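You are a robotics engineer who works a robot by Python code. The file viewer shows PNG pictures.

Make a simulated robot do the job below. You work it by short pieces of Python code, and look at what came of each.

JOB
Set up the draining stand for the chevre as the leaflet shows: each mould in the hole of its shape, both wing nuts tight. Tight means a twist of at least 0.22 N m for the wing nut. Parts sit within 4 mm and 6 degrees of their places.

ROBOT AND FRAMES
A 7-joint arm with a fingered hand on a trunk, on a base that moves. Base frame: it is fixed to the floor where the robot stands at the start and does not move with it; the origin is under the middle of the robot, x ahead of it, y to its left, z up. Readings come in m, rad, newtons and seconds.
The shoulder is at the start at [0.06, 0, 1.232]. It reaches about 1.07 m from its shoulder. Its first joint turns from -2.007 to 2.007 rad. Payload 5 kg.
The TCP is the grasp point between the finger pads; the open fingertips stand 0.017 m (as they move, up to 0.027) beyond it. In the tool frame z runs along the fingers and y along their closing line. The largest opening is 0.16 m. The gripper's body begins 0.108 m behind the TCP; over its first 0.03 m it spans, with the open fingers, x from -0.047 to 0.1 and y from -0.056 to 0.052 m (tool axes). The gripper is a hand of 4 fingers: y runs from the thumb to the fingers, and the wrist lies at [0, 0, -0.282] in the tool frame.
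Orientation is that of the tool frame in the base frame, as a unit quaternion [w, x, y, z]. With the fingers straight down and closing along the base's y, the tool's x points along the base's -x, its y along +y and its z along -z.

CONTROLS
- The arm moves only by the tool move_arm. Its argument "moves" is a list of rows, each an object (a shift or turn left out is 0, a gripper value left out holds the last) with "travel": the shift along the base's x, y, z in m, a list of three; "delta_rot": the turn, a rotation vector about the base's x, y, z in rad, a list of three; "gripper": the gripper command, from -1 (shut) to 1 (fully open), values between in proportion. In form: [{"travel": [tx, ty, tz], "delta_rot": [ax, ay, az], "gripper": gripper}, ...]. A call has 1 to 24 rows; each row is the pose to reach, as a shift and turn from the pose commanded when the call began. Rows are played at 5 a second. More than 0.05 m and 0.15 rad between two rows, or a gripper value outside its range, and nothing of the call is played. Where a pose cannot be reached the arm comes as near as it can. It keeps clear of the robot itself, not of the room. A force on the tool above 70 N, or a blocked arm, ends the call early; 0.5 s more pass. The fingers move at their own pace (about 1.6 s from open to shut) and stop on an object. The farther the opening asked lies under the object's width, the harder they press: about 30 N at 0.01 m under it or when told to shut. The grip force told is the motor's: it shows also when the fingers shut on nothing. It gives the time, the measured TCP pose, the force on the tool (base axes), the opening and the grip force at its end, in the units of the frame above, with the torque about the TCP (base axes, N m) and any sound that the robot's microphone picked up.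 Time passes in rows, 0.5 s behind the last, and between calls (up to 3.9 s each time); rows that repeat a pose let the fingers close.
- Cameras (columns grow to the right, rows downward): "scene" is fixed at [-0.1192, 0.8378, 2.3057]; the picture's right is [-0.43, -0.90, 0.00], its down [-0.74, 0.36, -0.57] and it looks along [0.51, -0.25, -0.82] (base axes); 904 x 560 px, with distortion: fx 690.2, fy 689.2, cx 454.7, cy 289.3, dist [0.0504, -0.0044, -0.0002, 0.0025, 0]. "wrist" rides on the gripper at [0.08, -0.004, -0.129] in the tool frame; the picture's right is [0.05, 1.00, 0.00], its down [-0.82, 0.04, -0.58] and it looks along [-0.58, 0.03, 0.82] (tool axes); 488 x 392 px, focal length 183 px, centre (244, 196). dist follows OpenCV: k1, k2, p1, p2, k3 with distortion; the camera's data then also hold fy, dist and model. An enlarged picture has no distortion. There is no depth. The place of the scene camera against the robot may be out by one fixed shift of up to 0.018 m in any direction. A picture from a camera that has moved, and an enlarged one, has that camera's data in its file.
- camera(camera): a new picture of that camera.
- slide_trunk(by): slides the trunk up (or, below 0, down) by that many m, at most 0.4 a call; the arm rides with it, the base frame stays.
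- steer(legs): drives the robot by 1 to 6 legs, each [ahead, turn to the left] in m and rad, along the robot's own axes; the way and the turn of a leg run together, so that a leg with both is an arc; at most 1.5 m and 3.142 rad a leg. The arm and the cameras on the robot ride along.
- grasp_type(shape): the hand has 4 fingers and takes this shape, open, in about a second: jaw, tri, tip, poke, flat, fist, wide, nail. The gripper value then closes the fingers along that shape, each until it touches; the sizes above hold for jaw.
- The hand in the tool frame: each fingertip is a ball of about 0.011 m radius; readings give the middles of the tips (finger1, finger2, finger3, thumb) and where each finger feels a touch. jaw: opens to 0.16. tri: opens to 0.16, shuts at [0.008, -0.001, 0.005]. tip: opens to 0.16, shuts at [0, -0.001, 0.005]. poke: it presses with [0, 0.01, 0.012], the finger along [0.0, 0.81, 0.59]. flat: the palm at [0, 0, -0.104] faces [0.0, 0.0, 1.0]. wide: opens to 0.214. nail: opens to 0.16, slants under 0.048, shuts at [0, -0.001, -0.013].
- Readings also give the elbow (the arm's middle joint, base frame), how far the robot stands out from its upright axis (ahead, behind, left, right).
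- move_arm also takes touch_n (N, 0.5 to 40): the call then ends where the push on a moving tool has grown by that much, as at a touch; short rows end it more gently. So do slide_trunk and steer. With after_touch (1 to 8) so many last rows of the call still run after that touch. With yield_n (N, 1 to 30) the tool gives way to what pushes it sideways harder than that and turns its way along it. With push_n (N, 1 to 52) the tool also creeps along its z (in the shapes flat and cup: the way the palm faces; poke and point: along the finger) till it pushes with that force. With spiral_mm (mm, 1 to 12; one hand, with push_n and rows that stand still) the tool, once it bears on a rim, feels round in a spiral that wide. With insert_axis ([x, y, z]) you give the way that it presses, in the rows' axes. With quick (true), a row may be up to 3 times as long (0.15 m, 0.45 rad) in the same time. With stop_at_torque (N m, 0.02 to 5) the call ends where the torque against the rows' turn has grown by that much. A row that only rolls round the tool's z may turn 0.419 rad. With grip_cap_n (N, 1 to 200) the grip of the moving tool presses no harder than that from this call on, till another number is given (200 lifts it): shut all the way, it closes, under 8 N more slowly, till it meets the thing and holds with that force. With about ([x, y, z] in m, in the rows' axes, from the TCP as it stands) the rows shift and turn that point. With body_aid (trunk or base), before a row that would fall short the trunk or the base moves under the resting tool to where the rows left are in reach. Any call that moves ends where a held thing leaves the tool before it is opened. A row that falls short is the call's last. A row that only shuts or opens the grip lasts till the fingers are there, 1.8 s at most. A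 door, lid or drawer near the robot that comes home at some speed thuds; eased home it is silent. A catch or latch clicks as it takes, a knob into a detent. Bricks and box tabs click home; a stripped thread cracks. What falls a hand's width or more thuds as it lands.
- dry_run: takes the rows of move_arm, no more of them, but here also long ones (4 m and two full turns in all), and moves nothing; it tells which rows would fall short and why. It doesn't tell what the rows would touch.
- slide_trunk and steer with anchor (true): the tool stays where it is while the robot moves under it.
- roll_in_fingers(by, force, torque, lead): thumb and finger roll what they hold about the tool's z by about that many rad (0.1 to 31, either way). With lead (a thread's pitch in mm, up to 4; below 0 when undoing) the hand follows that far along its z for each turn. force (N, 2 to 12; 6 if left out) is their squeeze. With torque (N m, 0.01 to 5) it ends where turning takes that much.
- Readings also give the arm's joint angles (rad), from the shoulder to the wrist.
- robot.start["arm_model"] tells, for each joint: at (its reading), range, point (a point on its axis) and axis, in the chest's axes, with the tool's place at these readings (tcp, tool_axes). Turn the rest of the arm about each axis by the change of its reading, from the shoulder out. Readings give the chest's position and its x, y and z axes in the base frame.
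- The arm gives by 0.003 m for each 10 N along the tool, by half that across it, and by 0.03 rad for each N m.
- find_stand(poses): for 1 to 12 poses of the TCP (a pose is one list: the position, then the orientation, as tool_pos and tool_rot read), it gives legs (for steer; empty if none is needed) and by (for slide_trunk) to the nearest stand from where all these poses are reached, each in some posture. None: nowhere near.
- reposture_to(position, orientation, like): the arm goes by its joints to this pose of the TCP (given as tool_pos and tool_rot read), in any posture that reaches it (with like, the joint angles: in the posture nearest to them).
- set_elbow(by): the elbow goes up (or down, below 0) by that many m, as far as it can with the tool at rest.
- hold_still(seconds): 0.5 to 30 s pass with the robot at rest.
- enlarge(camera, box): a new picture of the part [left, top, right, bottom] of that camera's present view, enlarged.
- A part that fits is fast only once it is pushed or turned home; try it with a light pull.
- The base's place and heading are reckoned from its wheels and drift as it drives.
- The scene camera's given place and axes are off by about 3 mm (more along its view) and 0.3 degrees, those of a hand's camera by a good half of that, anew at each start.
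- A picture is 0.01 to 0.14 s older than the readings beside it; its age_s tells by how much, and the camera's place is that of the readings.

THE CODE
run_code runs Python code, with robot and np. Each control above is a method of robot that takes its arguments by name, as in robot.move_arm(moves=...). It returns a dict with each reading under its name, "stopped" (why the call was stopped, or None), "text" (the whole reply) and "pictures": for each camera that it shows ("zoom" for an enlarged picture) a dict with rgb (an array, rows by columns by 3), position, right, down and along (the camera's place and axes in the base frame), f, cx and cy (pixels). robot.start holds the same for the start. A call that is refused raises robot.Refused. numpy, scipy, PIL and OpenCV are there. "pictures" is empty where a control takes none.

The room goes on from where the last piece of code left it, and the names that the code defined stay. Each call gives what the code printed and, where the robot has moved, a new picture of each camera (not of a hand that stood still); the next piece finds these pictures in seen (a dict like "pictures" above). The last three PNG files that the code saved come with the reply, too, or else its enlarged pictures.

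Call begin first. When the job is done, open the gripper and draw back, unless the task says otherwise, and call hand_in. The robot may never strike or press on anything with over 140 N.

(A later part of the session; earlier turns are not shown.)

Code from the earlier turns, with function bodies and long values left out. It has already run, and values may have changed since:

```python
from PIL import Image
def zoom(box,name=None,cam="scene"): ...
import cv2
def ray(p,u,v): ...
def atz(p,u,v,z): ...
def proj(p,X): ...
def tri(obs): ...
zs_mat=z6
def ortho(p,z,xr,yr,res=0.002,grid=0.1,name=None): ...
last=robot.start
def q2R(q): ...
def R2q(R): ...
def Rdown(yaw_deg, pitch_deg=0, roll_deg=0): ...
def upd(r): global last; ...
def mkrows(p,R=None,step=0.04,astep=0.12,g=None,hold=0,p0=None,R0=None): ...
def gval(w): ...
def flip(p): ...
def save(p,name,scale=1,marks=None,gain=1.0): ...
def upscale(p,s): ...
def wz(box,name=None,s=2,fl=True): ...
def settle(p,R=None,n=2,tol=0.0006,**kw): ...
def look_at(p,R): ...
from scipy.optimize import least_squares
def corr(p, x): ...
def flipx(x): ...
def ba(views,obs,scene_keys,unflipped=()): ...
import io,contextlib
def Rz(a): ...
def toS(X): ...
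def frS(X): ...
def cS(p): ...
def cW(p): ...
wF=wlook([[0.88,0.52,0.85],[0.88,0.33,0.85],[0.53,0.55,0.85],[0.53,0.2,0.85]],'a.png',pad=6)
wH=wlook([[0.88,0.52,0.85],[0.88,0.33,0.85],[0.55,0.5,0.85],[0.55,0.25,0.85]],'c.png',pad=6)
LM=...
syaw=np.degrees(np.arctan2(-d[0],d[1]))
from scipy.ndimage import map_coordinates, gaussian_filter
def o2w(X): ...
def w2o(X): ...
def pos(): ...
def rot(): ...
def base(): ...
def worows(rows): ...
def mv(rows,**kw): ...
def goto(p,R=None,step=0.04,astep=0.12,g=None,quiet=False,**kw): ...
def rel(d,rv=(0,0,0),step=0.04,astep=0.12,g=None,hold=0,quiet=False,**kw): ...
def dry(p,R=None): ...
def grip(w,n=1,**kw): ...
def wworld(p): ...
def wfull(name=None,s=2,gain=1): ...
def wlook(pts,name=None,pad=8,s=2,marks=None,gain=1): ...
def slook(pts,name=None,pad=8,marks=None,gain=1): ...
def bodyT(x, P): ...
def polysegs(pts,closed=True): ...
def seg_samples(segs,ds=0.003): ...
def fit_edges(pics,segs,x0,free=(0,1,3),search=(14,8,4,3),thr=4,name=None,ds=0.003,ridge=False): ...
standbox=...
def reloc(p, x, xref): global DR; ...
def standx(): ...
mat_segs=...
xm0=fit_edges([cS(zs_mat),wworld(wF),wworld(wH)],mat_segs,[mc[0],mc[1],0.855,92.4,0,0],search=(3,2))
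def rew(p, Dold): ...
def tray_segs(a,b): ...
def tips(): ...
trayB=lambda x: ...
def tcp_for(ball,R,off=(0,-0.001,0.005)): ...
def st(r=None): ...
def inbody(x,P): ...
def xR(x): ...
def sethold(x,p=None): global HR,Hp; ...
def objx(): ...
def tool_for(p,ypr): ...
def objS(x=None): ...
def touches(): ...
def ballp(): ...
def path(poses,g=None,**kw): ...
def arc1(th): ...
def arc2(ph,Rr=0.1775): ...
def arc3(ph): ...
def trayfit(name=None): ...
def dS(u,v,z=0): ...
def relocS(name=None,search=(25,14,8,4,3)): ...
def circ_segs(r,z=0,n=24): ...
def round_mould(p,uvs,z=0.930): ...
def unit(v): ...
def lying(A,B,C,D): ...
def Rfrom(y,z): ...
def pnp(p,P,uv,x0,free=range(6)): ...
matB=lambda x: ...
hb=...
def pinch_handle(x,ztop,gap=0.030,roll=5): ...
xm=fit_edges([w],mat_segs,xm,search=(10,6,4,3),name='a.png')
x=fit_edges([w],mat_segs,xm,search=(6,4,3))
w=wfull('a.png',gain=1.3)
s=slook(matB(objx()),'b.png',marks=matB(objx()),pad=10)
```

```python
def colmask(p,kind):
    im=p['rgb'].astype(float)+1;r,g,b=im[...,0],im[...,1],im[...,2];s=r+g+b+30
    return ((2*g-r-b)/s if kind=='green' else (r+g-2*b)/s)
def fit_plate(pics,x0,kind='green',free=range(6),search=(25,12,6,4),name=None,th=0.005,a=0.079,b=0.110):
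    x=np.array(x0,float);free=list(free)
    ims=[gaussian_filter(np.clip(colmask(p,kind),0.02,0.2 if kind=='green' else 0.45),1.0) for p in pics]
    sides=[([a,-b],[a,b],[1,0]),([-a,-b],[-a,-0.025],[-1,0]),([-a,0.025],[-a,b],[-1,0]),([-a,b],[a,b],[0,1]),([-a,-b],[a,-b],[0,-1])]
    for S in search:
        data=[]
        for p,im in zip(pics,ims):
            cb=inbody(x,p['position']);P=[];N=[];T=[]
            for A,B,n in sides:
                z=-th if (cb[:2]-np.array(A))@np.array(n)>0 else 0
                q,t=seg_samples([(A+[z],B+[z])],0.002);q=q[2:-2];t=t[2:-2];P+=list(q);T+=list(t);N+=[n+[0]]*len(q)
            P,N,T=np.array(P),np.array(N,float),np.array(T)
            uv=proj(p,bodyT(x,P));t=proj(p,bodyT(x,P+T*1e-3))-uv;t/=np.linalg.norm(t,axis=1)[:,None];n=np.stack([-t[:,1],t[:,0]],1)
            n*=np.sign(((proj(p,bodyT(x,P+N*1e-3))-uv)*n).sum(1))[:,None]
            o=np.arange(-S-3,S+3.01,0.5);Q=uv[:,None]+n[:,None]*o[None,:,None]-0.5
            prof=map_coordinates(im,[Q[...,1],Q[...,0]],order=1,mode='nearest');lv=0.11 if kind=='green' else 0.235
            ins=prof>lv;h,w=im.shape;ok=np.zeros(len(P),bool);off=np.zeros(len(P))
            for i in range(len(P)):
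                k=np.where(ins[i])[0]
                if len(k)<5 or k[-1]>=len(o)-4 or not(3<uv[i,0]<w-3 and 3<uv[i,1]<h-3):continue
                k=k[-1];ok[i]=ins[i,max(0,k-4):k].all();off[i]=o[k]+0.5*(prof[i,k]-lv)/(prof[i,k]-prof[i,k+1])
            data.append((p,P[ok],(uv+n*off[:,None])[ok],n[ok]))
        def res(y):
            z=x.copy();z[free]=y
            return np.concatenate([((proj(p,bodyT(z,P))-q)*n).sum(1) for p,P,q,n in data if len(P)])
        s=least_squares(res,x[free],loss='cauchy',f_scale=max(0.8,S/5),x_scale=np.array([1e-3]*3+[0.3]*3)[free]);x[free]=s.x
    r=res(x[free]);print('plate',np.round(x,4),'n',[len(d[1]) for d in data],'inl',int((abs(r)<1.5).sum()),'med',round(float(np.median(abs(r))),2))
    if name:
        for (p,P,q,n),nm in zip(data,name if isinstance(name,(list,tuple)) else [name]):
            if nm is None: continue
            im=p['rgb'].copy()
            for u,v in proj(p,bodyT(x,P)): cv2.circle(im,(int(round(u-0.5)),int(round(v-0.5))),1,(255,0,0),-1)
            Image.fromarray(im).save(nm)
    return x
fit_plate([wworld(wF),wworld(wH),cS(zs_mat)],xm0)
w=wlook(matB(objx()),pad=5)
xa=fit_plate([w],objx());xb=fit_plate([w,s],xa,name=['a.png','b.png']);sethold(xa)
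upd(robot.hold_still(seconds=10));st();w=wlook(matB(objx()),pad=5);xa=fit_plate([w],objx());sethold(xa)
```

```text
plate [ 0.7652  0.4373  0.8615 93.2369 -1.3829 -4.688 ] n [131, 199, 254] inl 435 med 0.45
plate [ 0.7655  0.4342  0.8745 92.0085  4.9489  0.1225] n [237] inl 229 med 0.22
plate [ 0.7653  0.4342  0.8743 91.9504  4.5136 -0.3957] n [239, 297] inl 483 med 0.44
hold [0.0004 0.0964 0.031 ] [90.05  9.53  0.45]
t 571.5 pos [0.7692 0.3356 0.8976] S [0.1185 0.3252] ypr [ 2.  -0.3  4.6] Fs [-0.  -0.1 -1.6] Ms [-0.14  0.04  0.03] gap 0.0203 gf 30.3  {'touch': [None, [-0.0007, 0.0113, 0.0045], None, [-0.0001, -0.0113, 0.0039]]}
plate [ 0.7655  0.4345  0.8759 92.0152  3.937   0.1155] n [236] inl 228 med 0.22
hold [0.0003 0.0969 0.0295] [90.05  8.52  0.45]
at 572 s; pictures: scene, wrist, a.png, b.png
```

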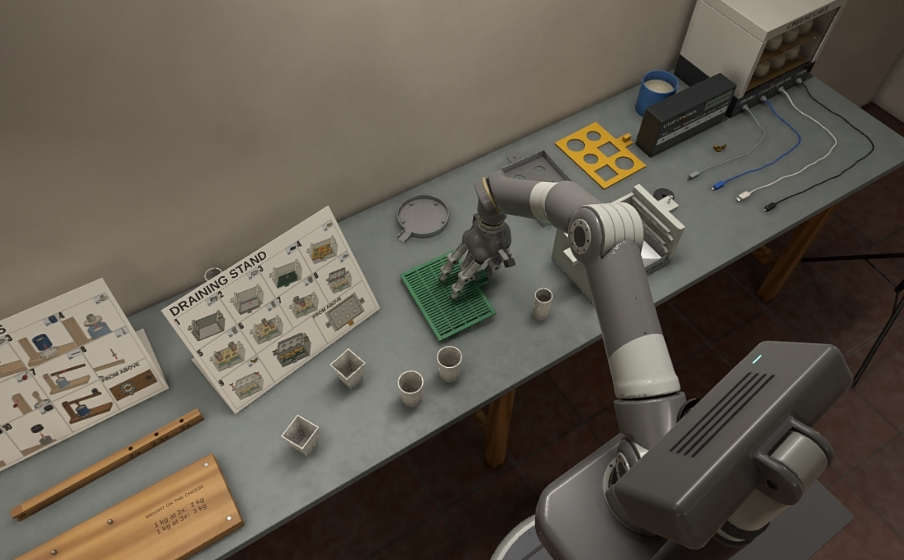

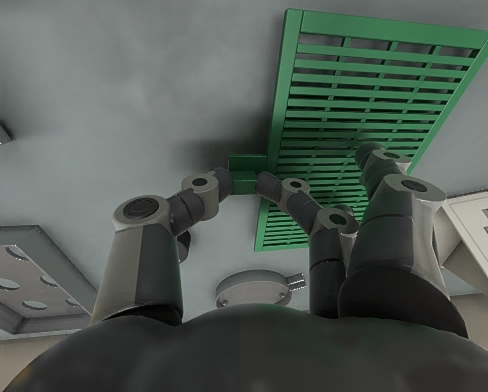

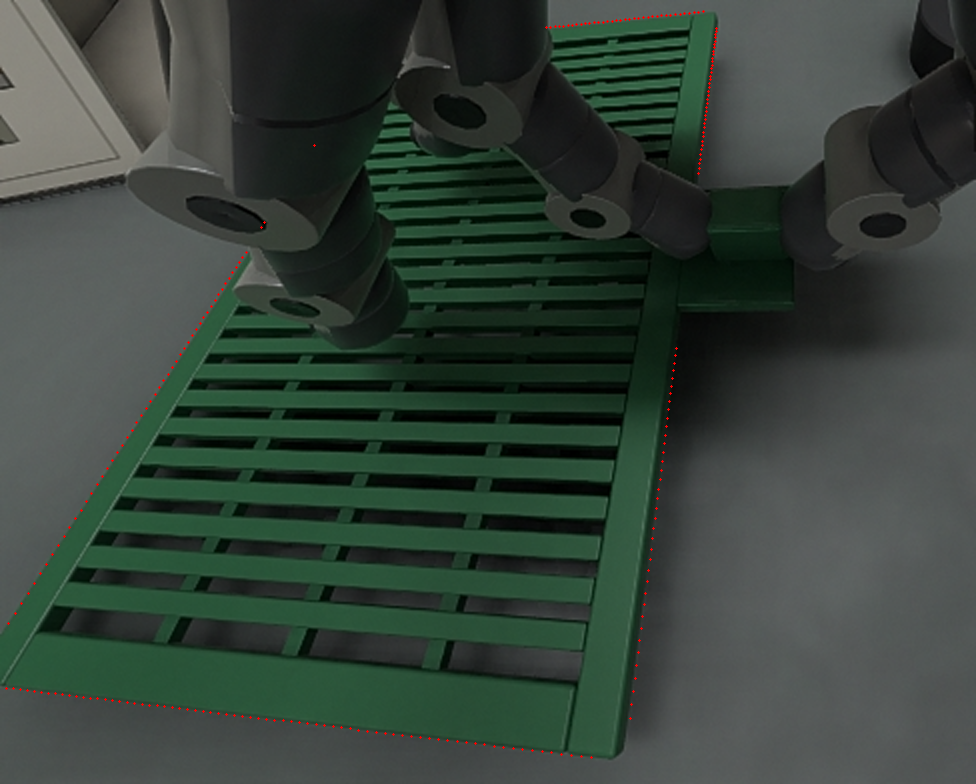

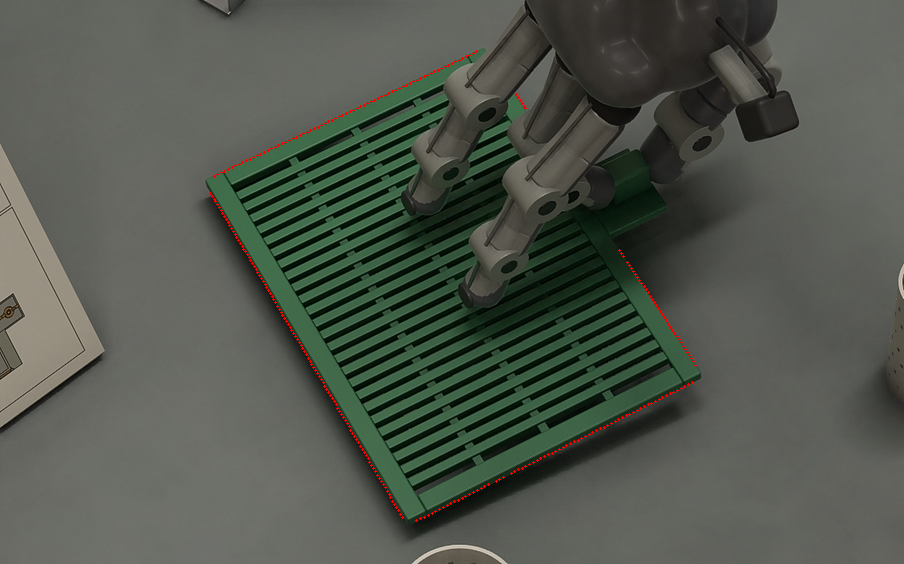

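```python
rel([0,0,0.19],step=0.02)
p,R=tool_for([0.62,0.25,1.08],[30,0,0]);goto(p,R,step=0.02,astep=0.07,quiet=True)
p,R=tool_for(frS([-0.185,0,1.07]),[syaw,0,0]);goto(p,R,step=0.02,astep=0.07)
def platefit(kind='green',name=None):
    w=wlook(matB(objx()),pad=5);x=fit_plate([w],objx(),kind,name=name);sethold(x);print('S',objS());return w
w=platefit()
p,R=tool_for(frS([-0.182,0,0.93]),[syaw,0,0]);goto(p,R,step=0.015)
w=platefit(name='a.png')
s=slook(np.r_[matB(objx()),standbox[:4]],'b.png',pad=10,marks=matB(objx()))
```

```text
t 574.0 pos [0.7688 0.3356 1.0878] S [0.1181 0.3252] ypr [ 2.  -0.3  4.6] Fs [-0.1  0.  -2. ] Ms [-0.14  0.03  0.04] gap 0.0199 gf 30.1  {'touch': [None, [-0.0005, 0.0111, 0.0043], None, [-0.0003, -0.0127, 0.0043]]}
t 581.0 pos [ 0.4023 -0.0347  1.082 ] S [-0.2867 -0.0028] ypr [-83.9  -0.4   8.5] Fs [ 0.5 -0.1 -1.3] Ms [-0.01  0.19 -0.01] gap 0.0201 gf 29.7  {'touch': [None, [-0.0002, 0.0103, 0.0046], None, [0.0005, -0.0122, 0.0035]]}
plate [ 0.5007 -0.0263  1.0664  5.9665 -0.3143 -0.2753] n [238] inl 227 med 0.34
hold [-0.0019  0.0953  0.03  ] [89.9   8.19  0.11]
S [-0.188  -0.0052  1.0664 -0.3161 -0.3143 -0.2753]
t 583.4 pos [ 0.4092 -0.0278  0.9507] S [-0.2791  0.0033] ypr [-83.5  -0.2   8. ] Fs [-0.6 -0.3 -1.7] Ms [-0.01  0.15 -0.04] gap 0.0201 gf 29.9  {'touch': [None, [0.0002, 0.0112, 0.0037], None, [0.0006, -0.0115, 0.0035]]}
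plate [ 0.5072 -0.0173  0.9327  6.7046  1.0266  0.3949] n [243] inl 220 med 0.41
hold [-0.0006  0.0951  0.0316] [90.23  9.05  0.67]
S [-0.1805  0.0031  0.9327  0.4221  1.0266  0.3949]
at 583 s; pictures: scene, wrist, a.png, b.png
```

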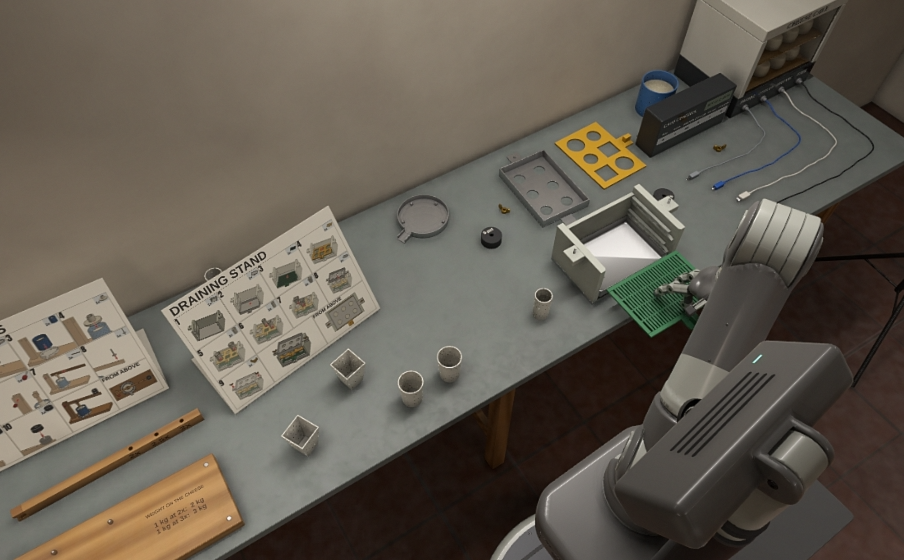

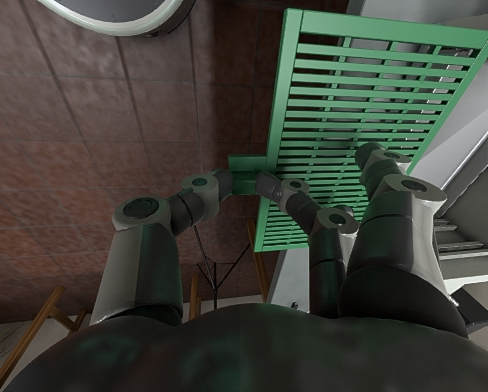

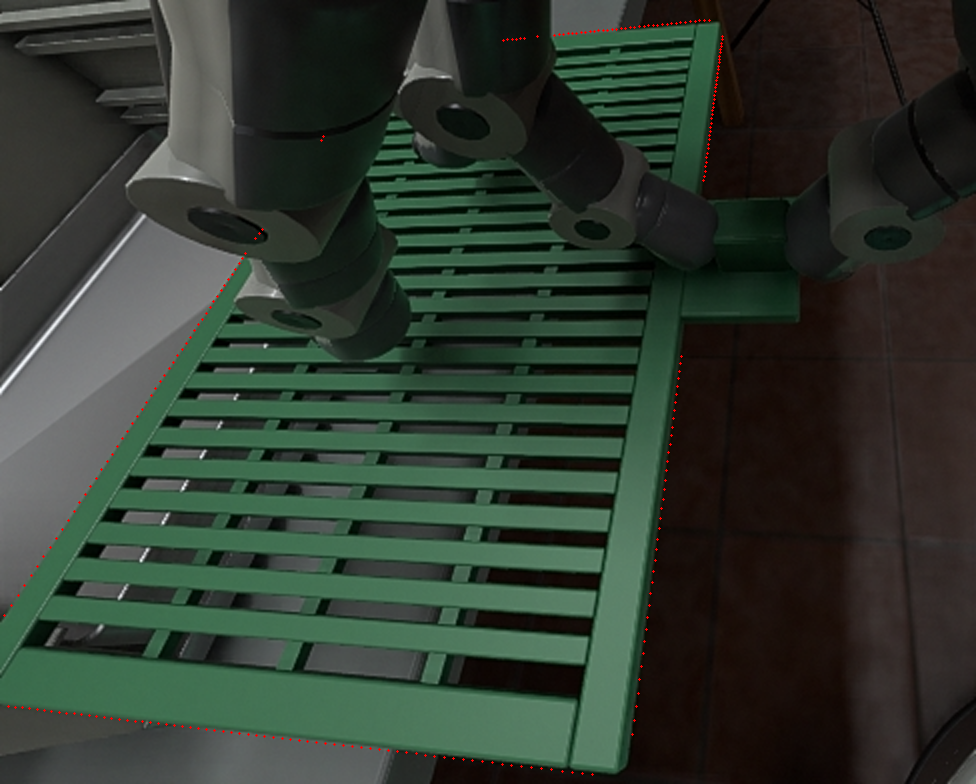

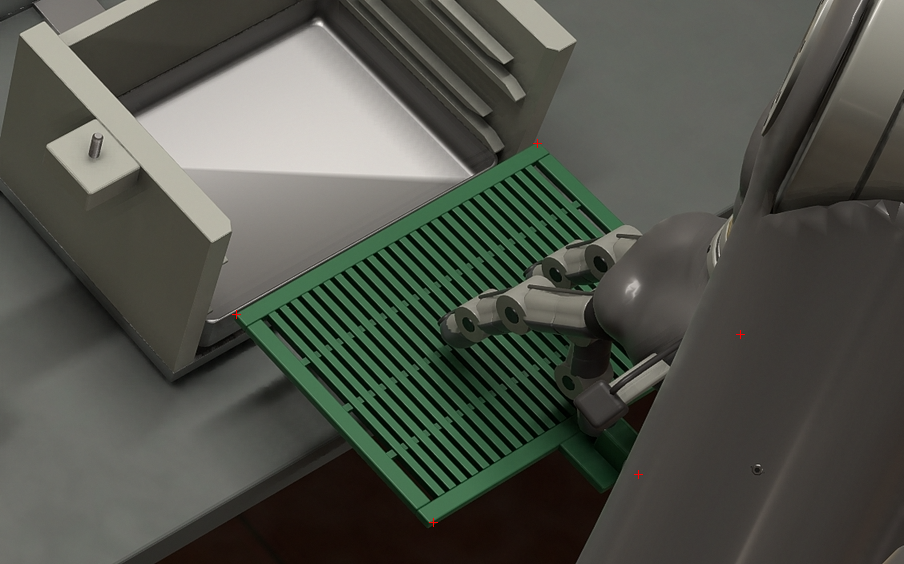

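```python
def sil_segs(p,x,th=0.005,a=0.079,b=0.110):
    cb=inbody(x,p['position']);out=[]
    for A,B,n in [([a,-b+.004],[a,b-.004],[1,0]),([-a,-b+.004],[-a,-0.025],[-1,0]),([-a,0.025],[-a,b-.004],[-1,0]),([-a+.004,b],[a-.004,b],[0,1]),([-a+.004,-b],[a-.004,-b],[0,-1])]:
        z=-th if (cb[:2]-np.array(A))@np.array(n)>0 else 0;out.append((A+[z],B+[z]))
    return out
def refine(pics,x,name=None,free=range(6)):
    return fit_edges(pics,tuple(sil_segs(p,x) for p in pics),x,free=free,search=(6,4,3),name=name,ds=0.002,thr=5)
print(objS(refine([w],objx())));x=refine([w,s],objx(),['a.png','b.png']);print(objS(x))
print(refine([wworld(wF)],xm0),refine([cS(zs_mat)],xm0,free=(0,1,3)))
```

```text
fit [ 0.508  -0.0172  0.9316  6.6915  0.6427  0.2535] n 240 of 336 inl 233 med 0.16
[-0.1797  0.003   0.9316  0.4089  0.6427  0.2535]
fit [ 0.5077 -0.0176  0.9323  6.8371  1.1448  0.8226] n 517 of 672 inl 287 med 1.01
[-0.1801  0.0027  0.9323  0.5545  1.1448  0.8226]
fit [ 0.7629  0.4363  0.8542 91.6657 -0.0435 -0.0172] n 246 of 336 inl 240 med 0.1
fit [ 0.7673  0.4341  0.855  92.0915  0.      0.    ] n 336 of 336 inl 256 med 0.41
[ 0.7629  0.4363  0.8542 91.6657 -0.0435 -0.0172] [ 0.7673  0.4341  0.855  92.0915  0.      0.    ]
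at 583 s; pictures: a.png, b.png
```

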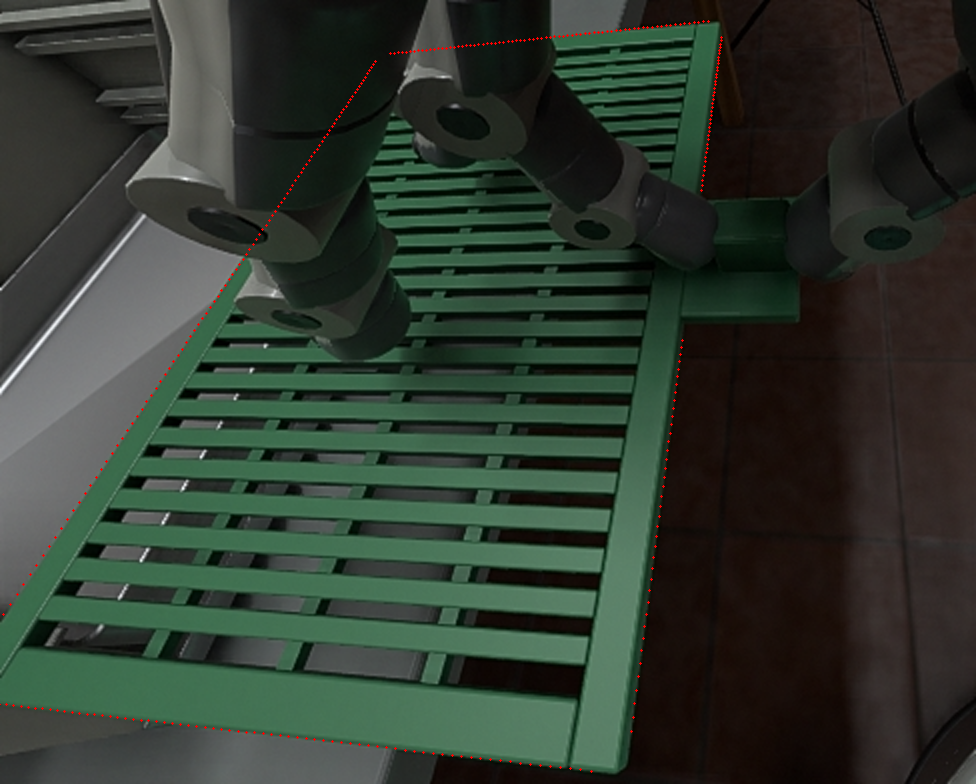

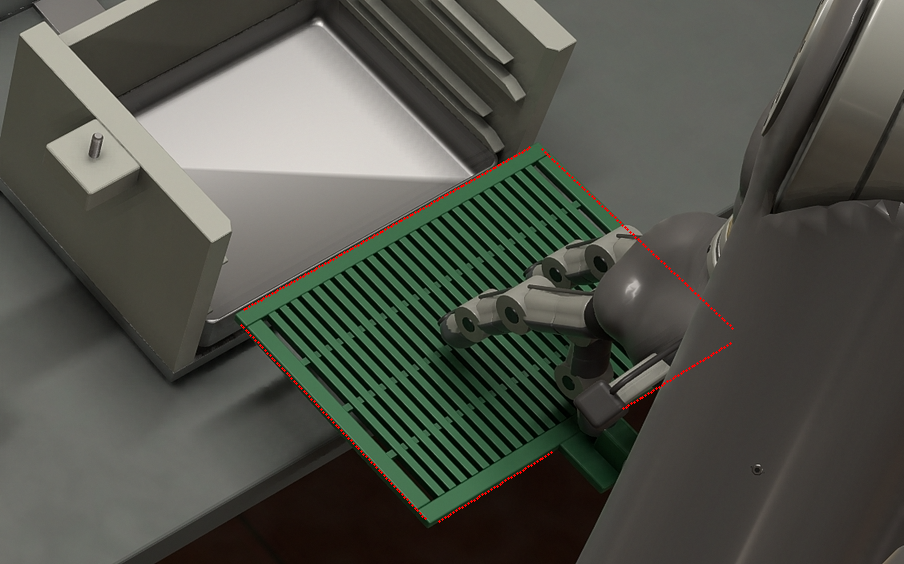

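```python
def platefit(kind='green',name=None,coarse=False):
    w=wlook(matB(objx()),pad=5);x=objx()
    with contextlib.redirect_stdout(io.StringIO()) as f:
        if coarse: x=fit_plate([w],x,kind)
        x=refine([w],x,name);sethold(x)
    print(f.getvalue().split('\n')[-3].split(']')[-1],'S',objS());return w
def align(u,z,n=3,v=0,pitch=0,**kw):
    for i in range(n):
        o=objS()
        if abs(o[1]-v)<0.0006 and abs(o[2]-z)<0.0006 and abs(o[3])<0.25 and abs(o[4]-pitch)<0.3 and abs(o[5])<0.3 and abs(o[0]-u)<0.002: break
        p,R=tool_for(frS([u,v,z]),[syaw,pitch,0]);goto(p,R,step=0.01,quiet=True,**kw)
    print('aligned',objS())
sethold(refine([w],objx()))
align(-0.175,0.9095,n=4);platefit();align(-0.175,0.9095)
r=rel(dS(0.036,0),step=0.002,touch_n=2.5);platefit(name='a.png')
slook(np.r_[matB(objx()),standbox[:4]],'b.png',pad=10);
```

```text
fit [ 0.508  -0.0172  0.9316  6.6915  0.6427  0.2535] n 240 of 336 inl 233 med 0.16
hold [-0.0006  0.0958  0.0328] [90.22  8.67  0.52]
aligned [-0.1737 -0.0001  0.9094 -0.1645  0.1588  0.1027]
 n 241 of 336 inl 227 med 0.17 S [-0.1741 -0.0011  0.9119 -0.1797  0.1738 -0.0407]
aligned [-0.1733  0.0033  0.9094 -0.0124 -0.0717  0.0135]
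t 591.6 pos [ 0.4509 -0.024   0.9259] S [-0.2372  0.0026] ypr [-83.9  -0.3   8.6] Fs [ 0.9  0.7 -1.4] Ms [0.03 0.14 0.02] gap 0.0199 gf 30.0  {'touch': [None, [-0.0005, 0.0099, 0.0042], None, [-0.0002, -0.0129, 0.0046]]}
 n 237 of 336 inl 226 med 0.2 S [-0.1373 -0.0002  0.9098 -0.2532 -0.7165  0.0771]
at 592 s; pictures: scene, wrist, a.png, b.png
```

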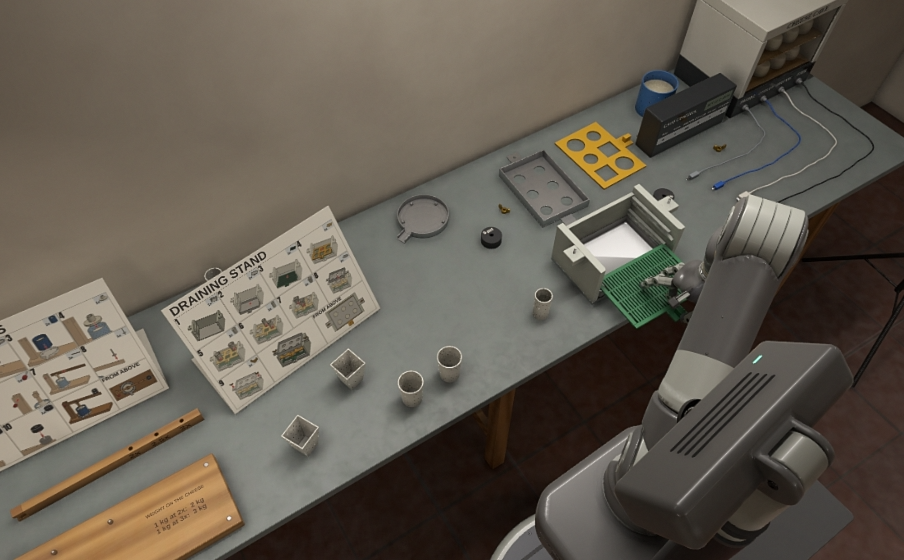

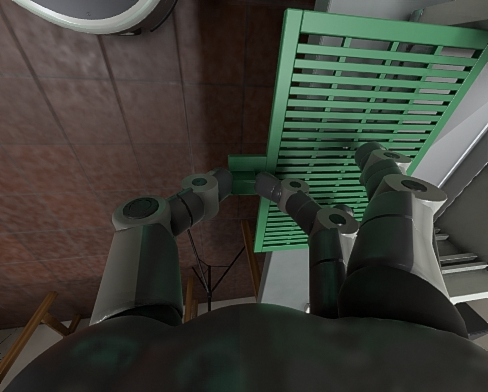

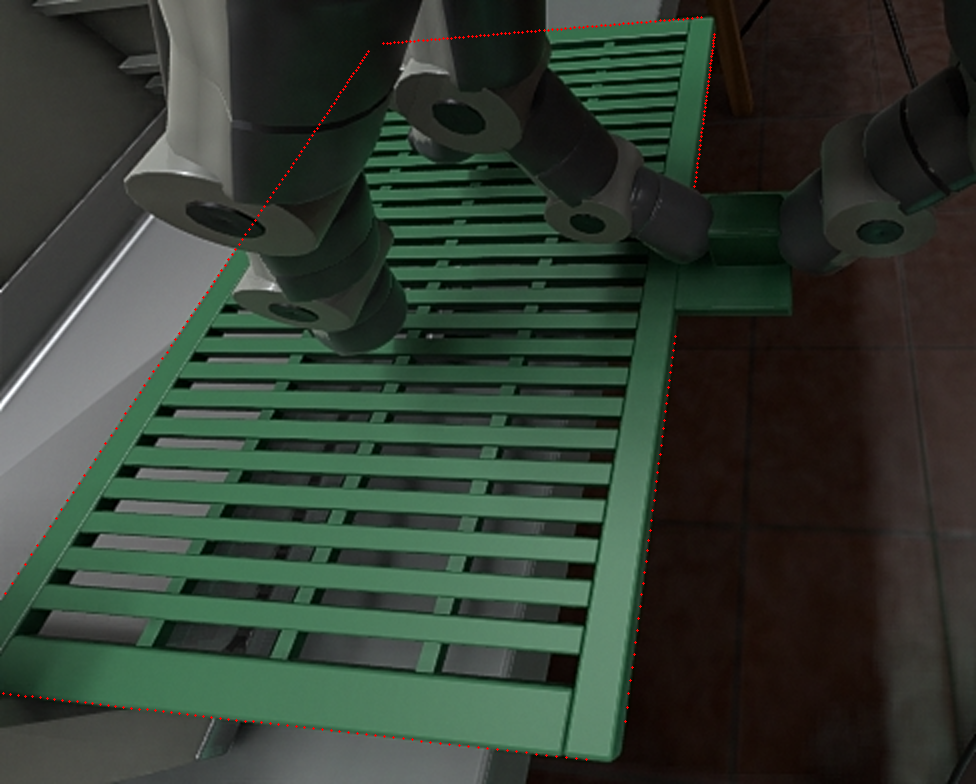

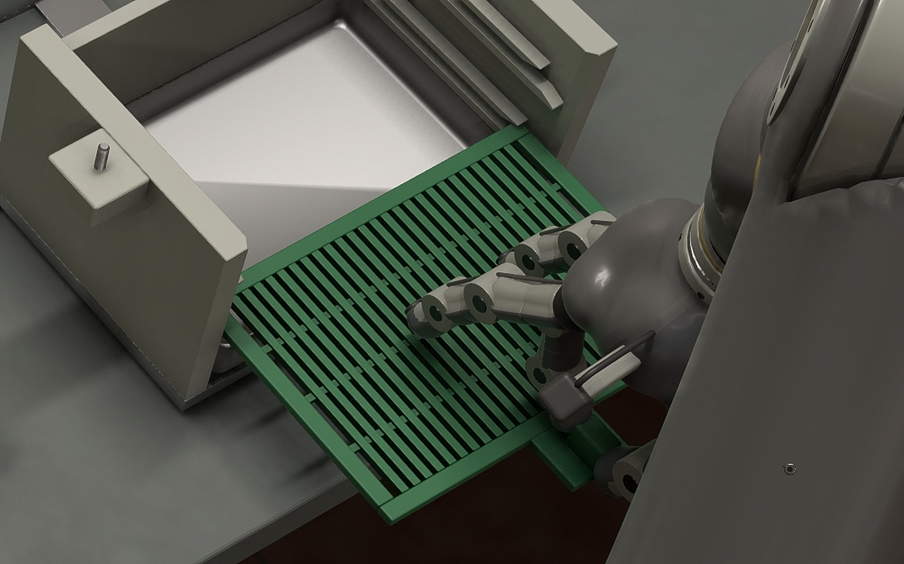

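```python
r=rel(dS(0.03,0,-0.0005),step=0.003,touch_n=3);print(objS())
slook(np.r_[matB(objx()),standbox[:4]],'a.png',pad=10)
if not r['stopped']:
    r=rel(dS(0.045,0),step=0.003,touch_n=3);print(objS())
if not r['stopped']:
    r=rel(dS(0.045,0),step=0.003,touch_n=3);print(objS())
slook(np.r_[matB(objx()),standbox[:4]],'b.png',pad=10);
```

```text
t 594.1 pos [ 0.483  -0.0203  0.9254] S [-0.2049  0.0027] ypr [-83.9  -0.3   8.6] Fs [ 0.3 -0.5 -1.7] Ms [ 0.02  0.13 -0.02] gap 0.0199 gf 30.0  {'touch': [None, [0.0003, 0.0101, 0.0042], None, [0.0005, -0.0123, 0.0054]]}
[-0.105  -0.0001  0.9093 -0.2532 -0.7165  0.0771]
t 597.5 pos [ 0.5253 -0.0168  0.9249] S [-0.1626  0.0015] ypr [-84.1  -0.5   8.7] Fs [-0.4  0.  -1.4] Ms [-0.02  0.13  0.03] gap 0.0199 gf 30.2  {'touch': [None, [0.0004, 0.0102, 0.0043], None, [-0.0001, -0.0114, 0.0056]]}
[-0.0626 -0.0016  0.9091 -0.4247 -0.8702 -0.0809]
t 601.0 pos [ 0.5711 -0.0104  0.926 ] S [-0.1163  0.0029] ypr [-84.1  -0.5   8.7] Fs [-0.5 -0.5 -1.8] Ms [ 0.02  0.19 -0.02] gap 0.02 gf 30.3  {'touch': [None, [-0.0002, 0.0097, 0.0036], None, [0.0002, -0.012, 0.0054]]}
[-0.0163 -0.0002  0.9102 -0.4247 -0.8702 -0.0809]
at 601 s; pictures: scene, wrist, a.png, b.png
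```

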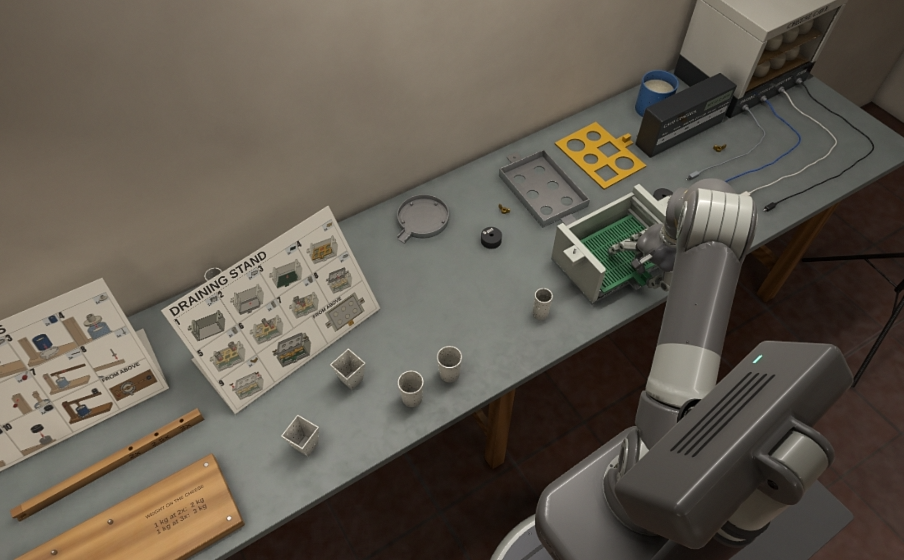

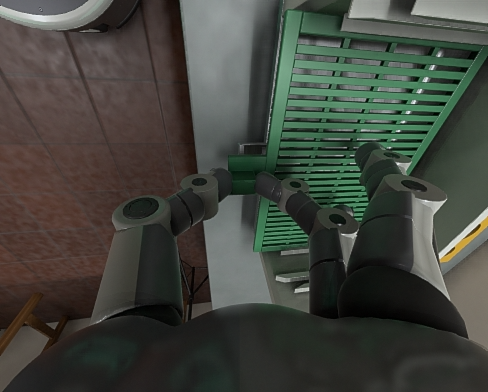

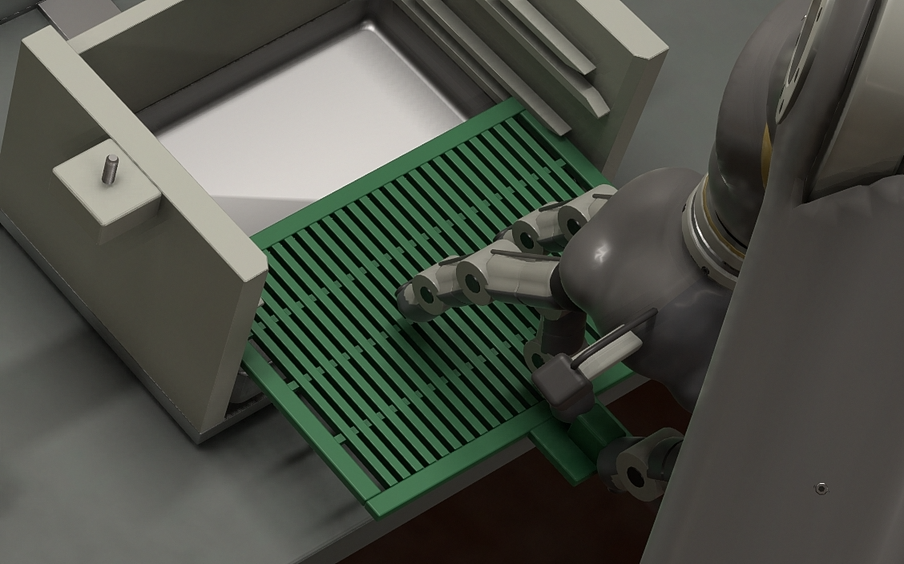

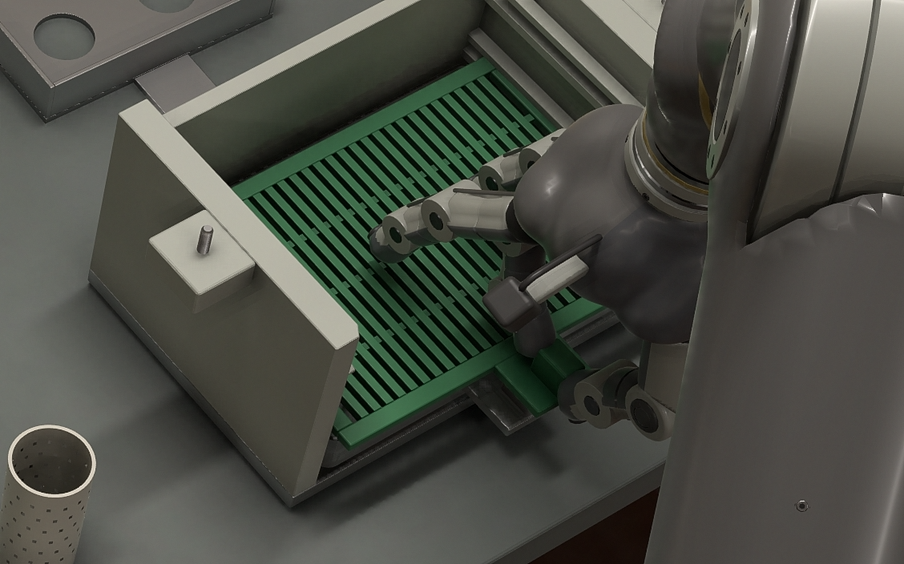

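```python
r=rel(dS(0.018,0,-0.001),step=0.001,touch_n=3.5);print(objS())
grip(0.034,n=2)
rel([0,0,0.03],step=0.005,touch_n=3,quiet=True);rel([0,0,0.16],quiet=True)
goto(frS([-0.08,0,1.12]),Rdown(syaw,-10),quiet=True);upd(robot.grasp_type(shape='wide'))
look_at(frS([-0.06,0,1.12]),Rdown(syaw,-10))
w=relocS()
FB=[([0.079,-0.09,0],[0.079,0.09,0]),([-0.079,-0.1,0],[-0.079,-0.025,0]),([-0.079,0.1,0],[-0.079,0.025,0])]+polysegs([[-0.083,0.02,0],[-0.1125,0.02,0],[-0.1125,-0.02,0],[-0.083,-0.02,0]],False)
x=fit_edges([w],FB,np.r_[frS([-0.004,0,0.9085]),syaw,0,0],search=(8,6,4,3),thr=5,name='a.png');print(objS(x))
```

```text
t 604.4 pos [ 0.5803 -0.0115  0.9259] S [-0.1073  0.0008] ypr [-83.9  -0.4   8.8] Fs [ 1.2 -1.2  0.5] Ms [-0.01  0.17 -0.02] gap 0.0202 gf 30.4 STOP: stopped in row 14: the force on the tool changed by as much as was asked; the commanded pose now lies on the row's line, as far along as the tool got {'touch': [None, [-0.0008, 0.0101, 0.0043], None, [0.0002, -0.0115, 0.0053]], 'stopped in row 14': "the force on the tool changed by as much as was asked; the commanded pose now lies on the row's line, as far along as the tool got"}
[-0.0073 -0.002   0.9103 -0.2582 -0.9539 -0.017 ]
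t 605.9 pos [ 0.5822 -0.0098  0.9248] S [-0.1052  0.0023] ypr [-83.9  -0.4   8.8] Fs [ 0.1 -0.3  1.1] Ms [ 0.    0.   -0.02] gap 0.0352 gf 0.0  
t 614.1 pos [ 0.6271 -0.0074  1.1182] S [-0.0603 -0.0003] ypr [ 6.1  9.9 -0.1] Fs [ 0.5 -0.3  0.3] Ms [-0.01  0.02  0.  ] gap 0.2048 gf 0.1  
fit [ 0.6873 -0.0009  0.      6.2436  0.      0.    ] n 348 of 348 inl 339 med 0.45
DR [ 0.0131  0.0065 -0.3706]
fit [ 0.6804 -0.0004  0.9085  5.9186  0.      0.    ] n 139 of 141 inl 110 med 0.49
[-0.0065  0.0009  0.9085 -0.364   0.      0.    ]
at 614 s; pictures: scene, wrist, a.png
```

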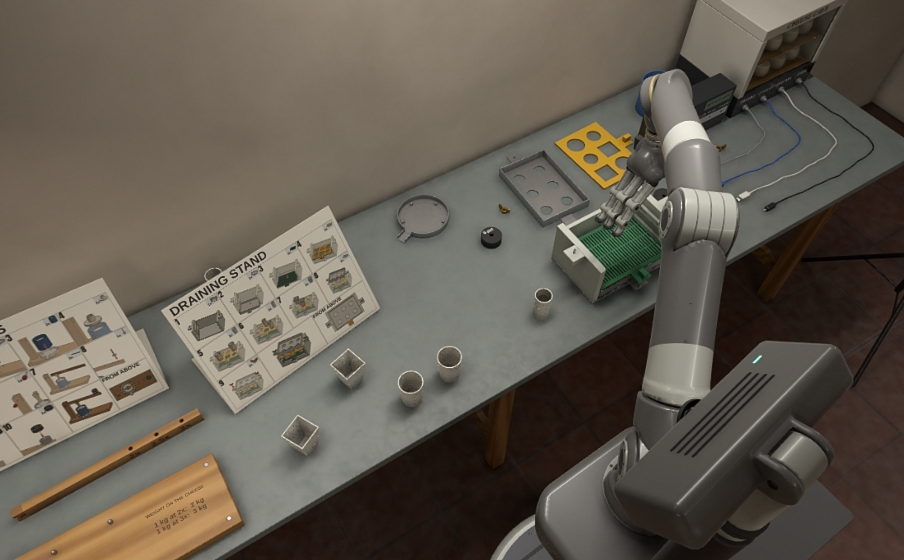

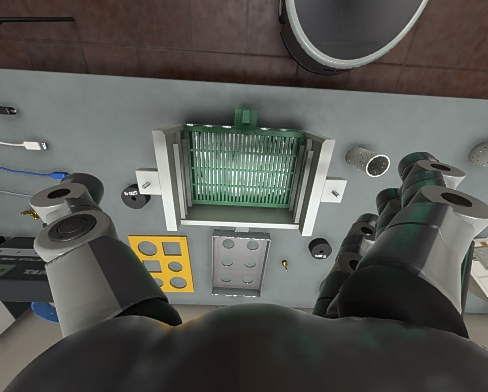

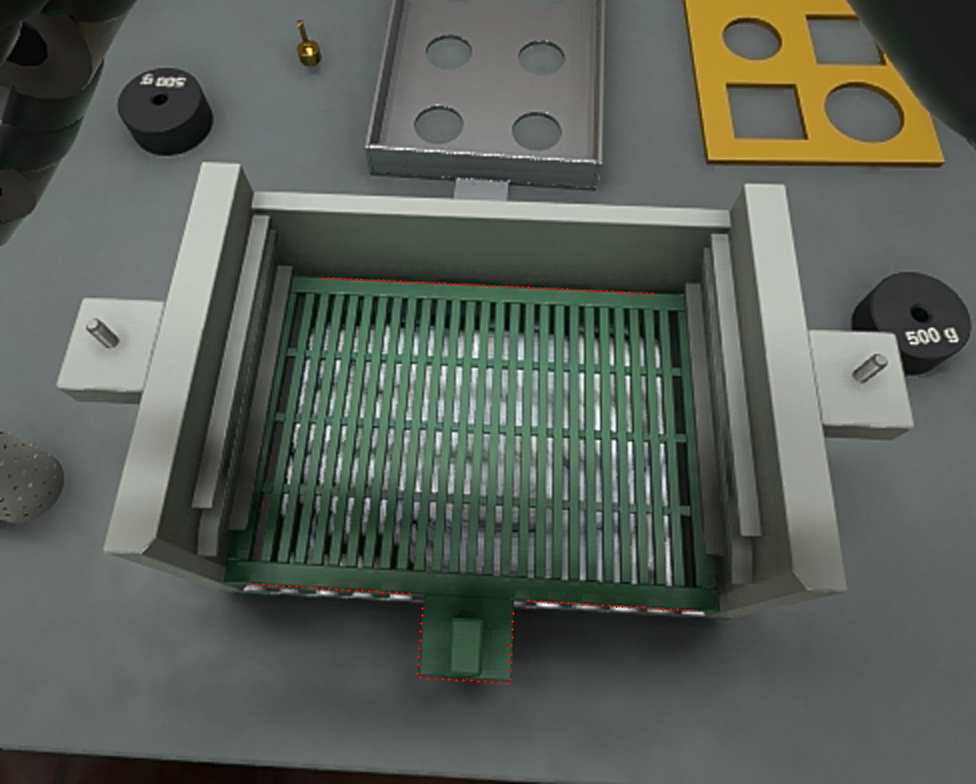

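```python
def push_home(zball,u0=-0.136,travel=0.016):
    upd(robot.grasp_type(shape='jaw'));grip(0.006);f3=np.array(last['fingertips'][2])
    Rg=Rdown(syaw);p=frS([u0,0,zball])-Rg.apply(f3)
    goto(np.r_[p[:2],1.08],Rg,quiet=True);goto(p+[0,0,0.025],Rg,quiet=True);settle(p+[0,0,0.025],Rg);goto(p,Rg,step=0.005,touch_n=3,quiet=True);settle(p,Rg)
    print(toS(tips()[2]))
    r=rel(dS(travel,0),step=0.001,touch_n=5);print(toS(tips()[2]))
    rel(dS(-0.02,0),step=0.01,quiet=True);goto(np.r_[pos()[:2],1.10],quiet=True)
    upd(robot.grasp_type(shape='wide'))
    look_at(frS([-0.06,0,1.12]),Rdown(syaw,-10))
    return relocS()
w=push_home(0.919)
x=fit_edges([w],FB,np.r_[frS([-0.004,0,0.9085]),syaw,0,0],search=(8,6,4,3),thr=5,name='a.png');print(objS(x))
```

```text
t 620.7 pos [ 0.6268 -0.0073  1.1182] S [-0.0606 -0.0001] ypr [ 6.2  9.9 -0.1] Fs [-0.1  0.1 -0. ] Ms [-0.01 -0.02 -0.02] gap 0.0052 gf 0.0  
t 624.3 pos [ 0.5227 -0.0318  0.9503] S [-0.1668 -0.0131] ypr [ 6.2  0.  -0.1] Fs [-0.5  0.5 -0.3] Ms [ 0.02  0.02 -0.02] gap 0.005 gf 0.0  
t 627.1 pos [ 0.5242 -0.0313  0.924 ] S [-0.1652 -0.0127] ypr [ 6.6  0.  -0.1] Fs [-1.2 -0.4 -0.1] Ms [-0.03  0.02 -0.02] gap 0.005 gf 0.1  
[-0.1349  0.0004  0.9186]
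t 631.0 pos [ 0.5343 -0.029   0.9258] S [-0.1549 -0.0115] ypr [ 6.6  0.  -0.1] Fs [-2.9  0.   0.7] Ms [-0.01  0.    0.05] gap 0.0051 gf 0.1 STOP: stopped in row 16: the force on the tool changed by as much as was asked; the commanded pose now lies on the row's line, as far along as the tool got {'touch': [None, None, [-0.0396, 0.0175, 0.0035], None], 'stopped in row 16': "the force on the tool changed by as much as was asked; the commanded pose now lies on the row's line, as far along as the tool got"}
[-0.1256  0.0031  0.9196]
t 636.6 pos [ 0.6285 -0.0058  1.1186] S [-0.0587  0.0012] ypr [ 5.9 10.   0.4] Fs [-0.1  0.2 -0.4] Ms [ 0.03  0.02 -0.01] gap 0.2127 gf 0.1  
fit [0.688  0.0005 0.     6.3538 0.     0.    ] n 348 of 348 inl 334 med 0.74
DR [ 0.0122  0.0062 -0.4418]
fit [0.6827 0.0002 0.9085 6.2776 0.     0.    ] n 134 of 141 inl 94 med 1.04
[-0.0042  0.0012  0.9085 -0.005   0.      0.    ]
at 637 s; pictures: scene, wrist, a.png
```

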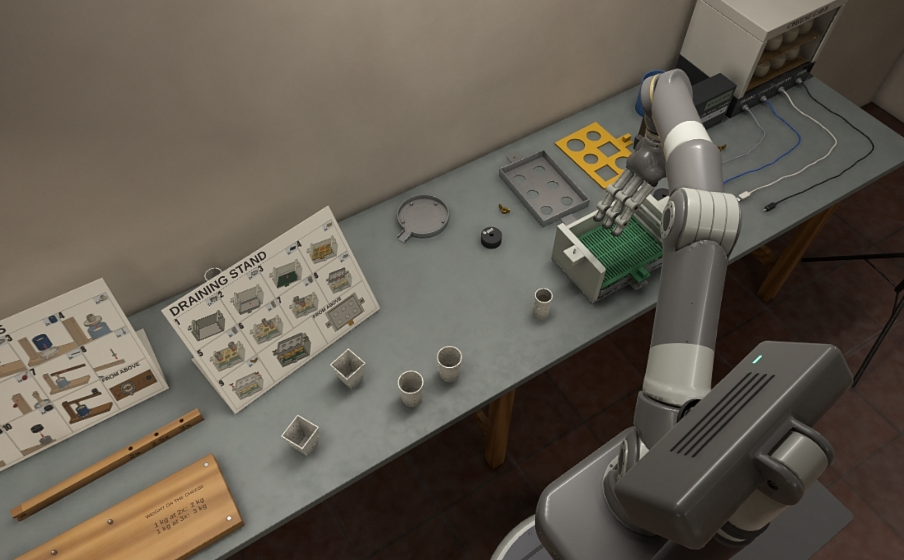

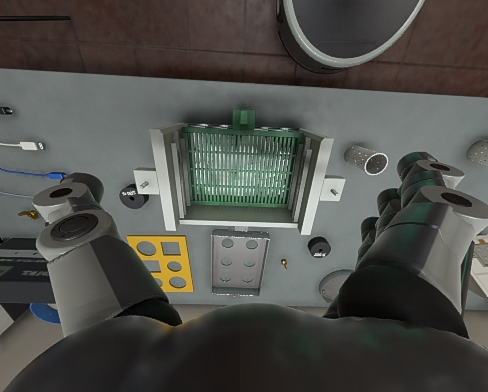

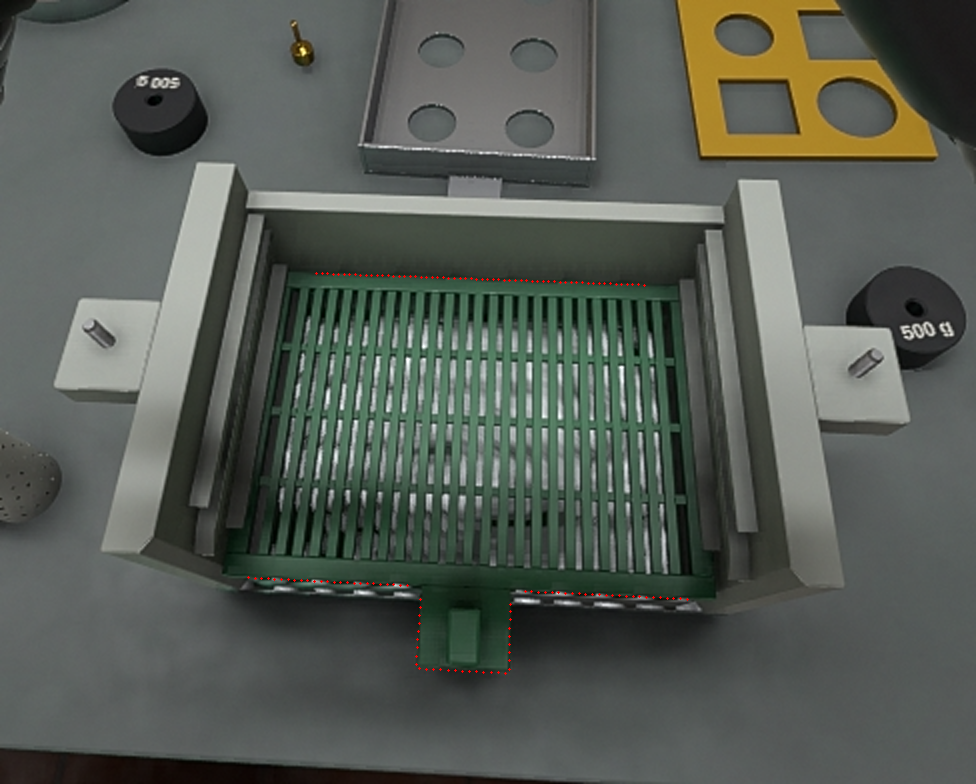

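```python
zz=cS(zoom([165,250,295,345]))
def hand_in_front(d=0.42,z=1.20,yaw=0):
    b=base();goto([b[0]+d*np.cos(np.radians(b[2])),b[1]+d*np.sin(np.radians(b[2])),z],Rdown(b[2]+yaw),quiet=True)
def drive_to(x,y,hd,back=False,**kw):
    b=base();d=np.array([x,y])-b[:2];L=np.linalg.norm(d);h=np.degrees(np.arctan2(d[1],d[0]))
    if back: h+=180;L=-L
    wrap=lambda a:(a+180)%360-180
    r=upd(robot.steer(legs=[[0,float(np.radians(wrap(h-b[2])))],[float(L),0]],**kw))
    if not r['stopped']: r=upd(robot.steer(legs=[[0,float(np.radians(wrap(hd-base()[2])))]],**kw))
    print('base',base(),r['stopped'],last['stands out'])
rel([0,0,0.08],quiet=True);hand_in_front(z=1.22)
drive_to(0.27,0.83,8)
st()
```

```text
base [0.2682 0.8353 7.0639] None [0.48, 0.302, 0.345, 0.345]
t 649.4 pos [0.6829 0.8901 1.216 ] S [0.0934 0.8858] ypr [ 7.1  0.  -0.2] Fs [-0.8  0.1 -0.6] Ms [ 0.    0.02 -0.03] gap 0.2126 gf 0.0
at 649 s; pictures: scene, wrist, 582_zoom.png
```

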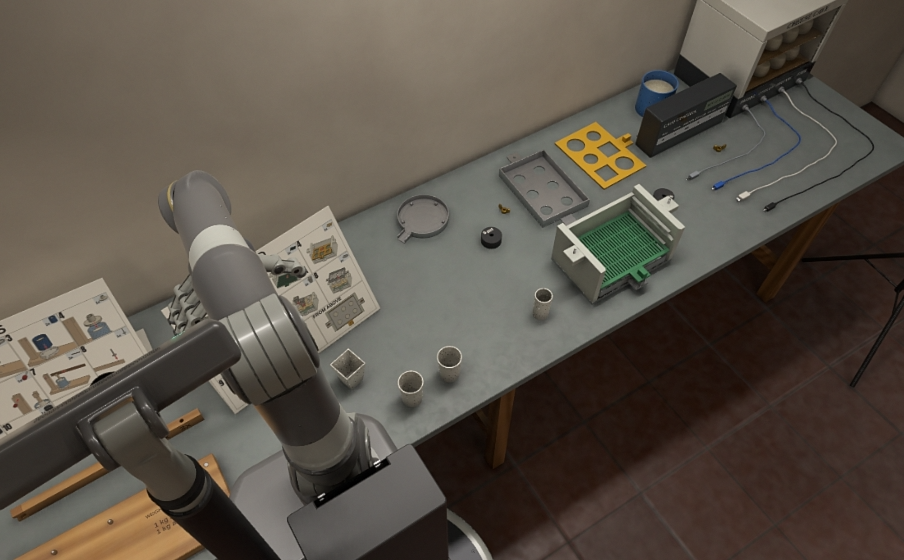

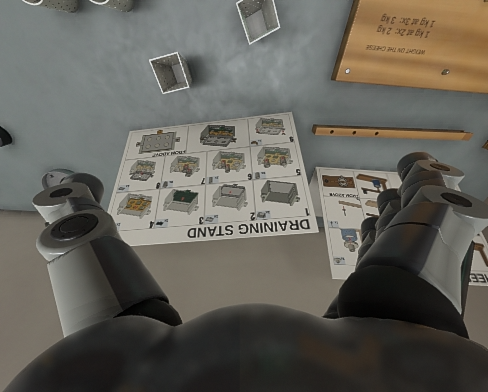

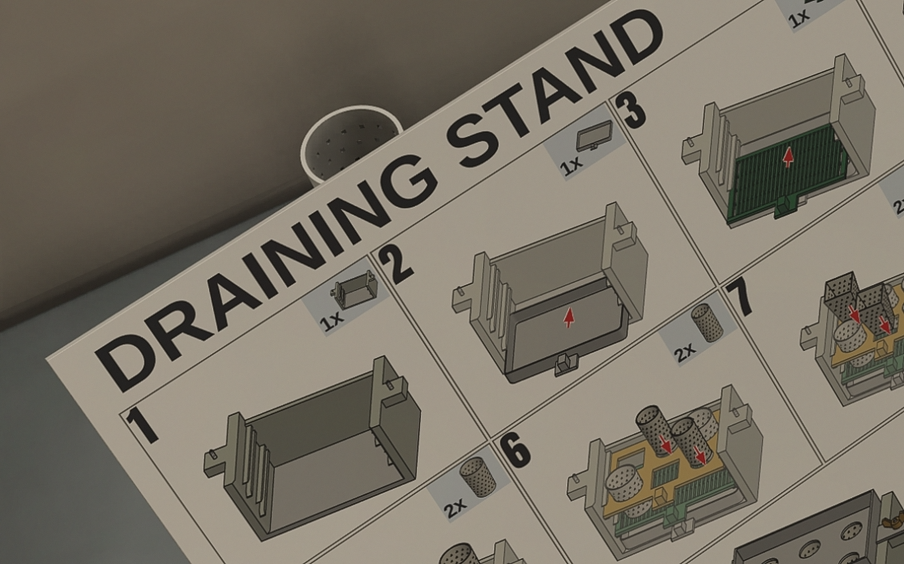

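```python
pts=[LM['Q2a'],LM['Q2b'],LM['Q2c'],LM['Q2d'],LM['LfL'],LM['LfR'],LM['Scr']]
w=wlook(pts+[[0.85,1.05,1.06],[0.95,0.62,1.06]],'a.png',marks=pts,pad=10)
print(round_mould(zz,[(300,153),(358,104),(403,127),(318,118)]))
```

```text
(array([1.0324, 0.939 ]), 0.02120999121354679)
at 649 s; pictures: a.png
```

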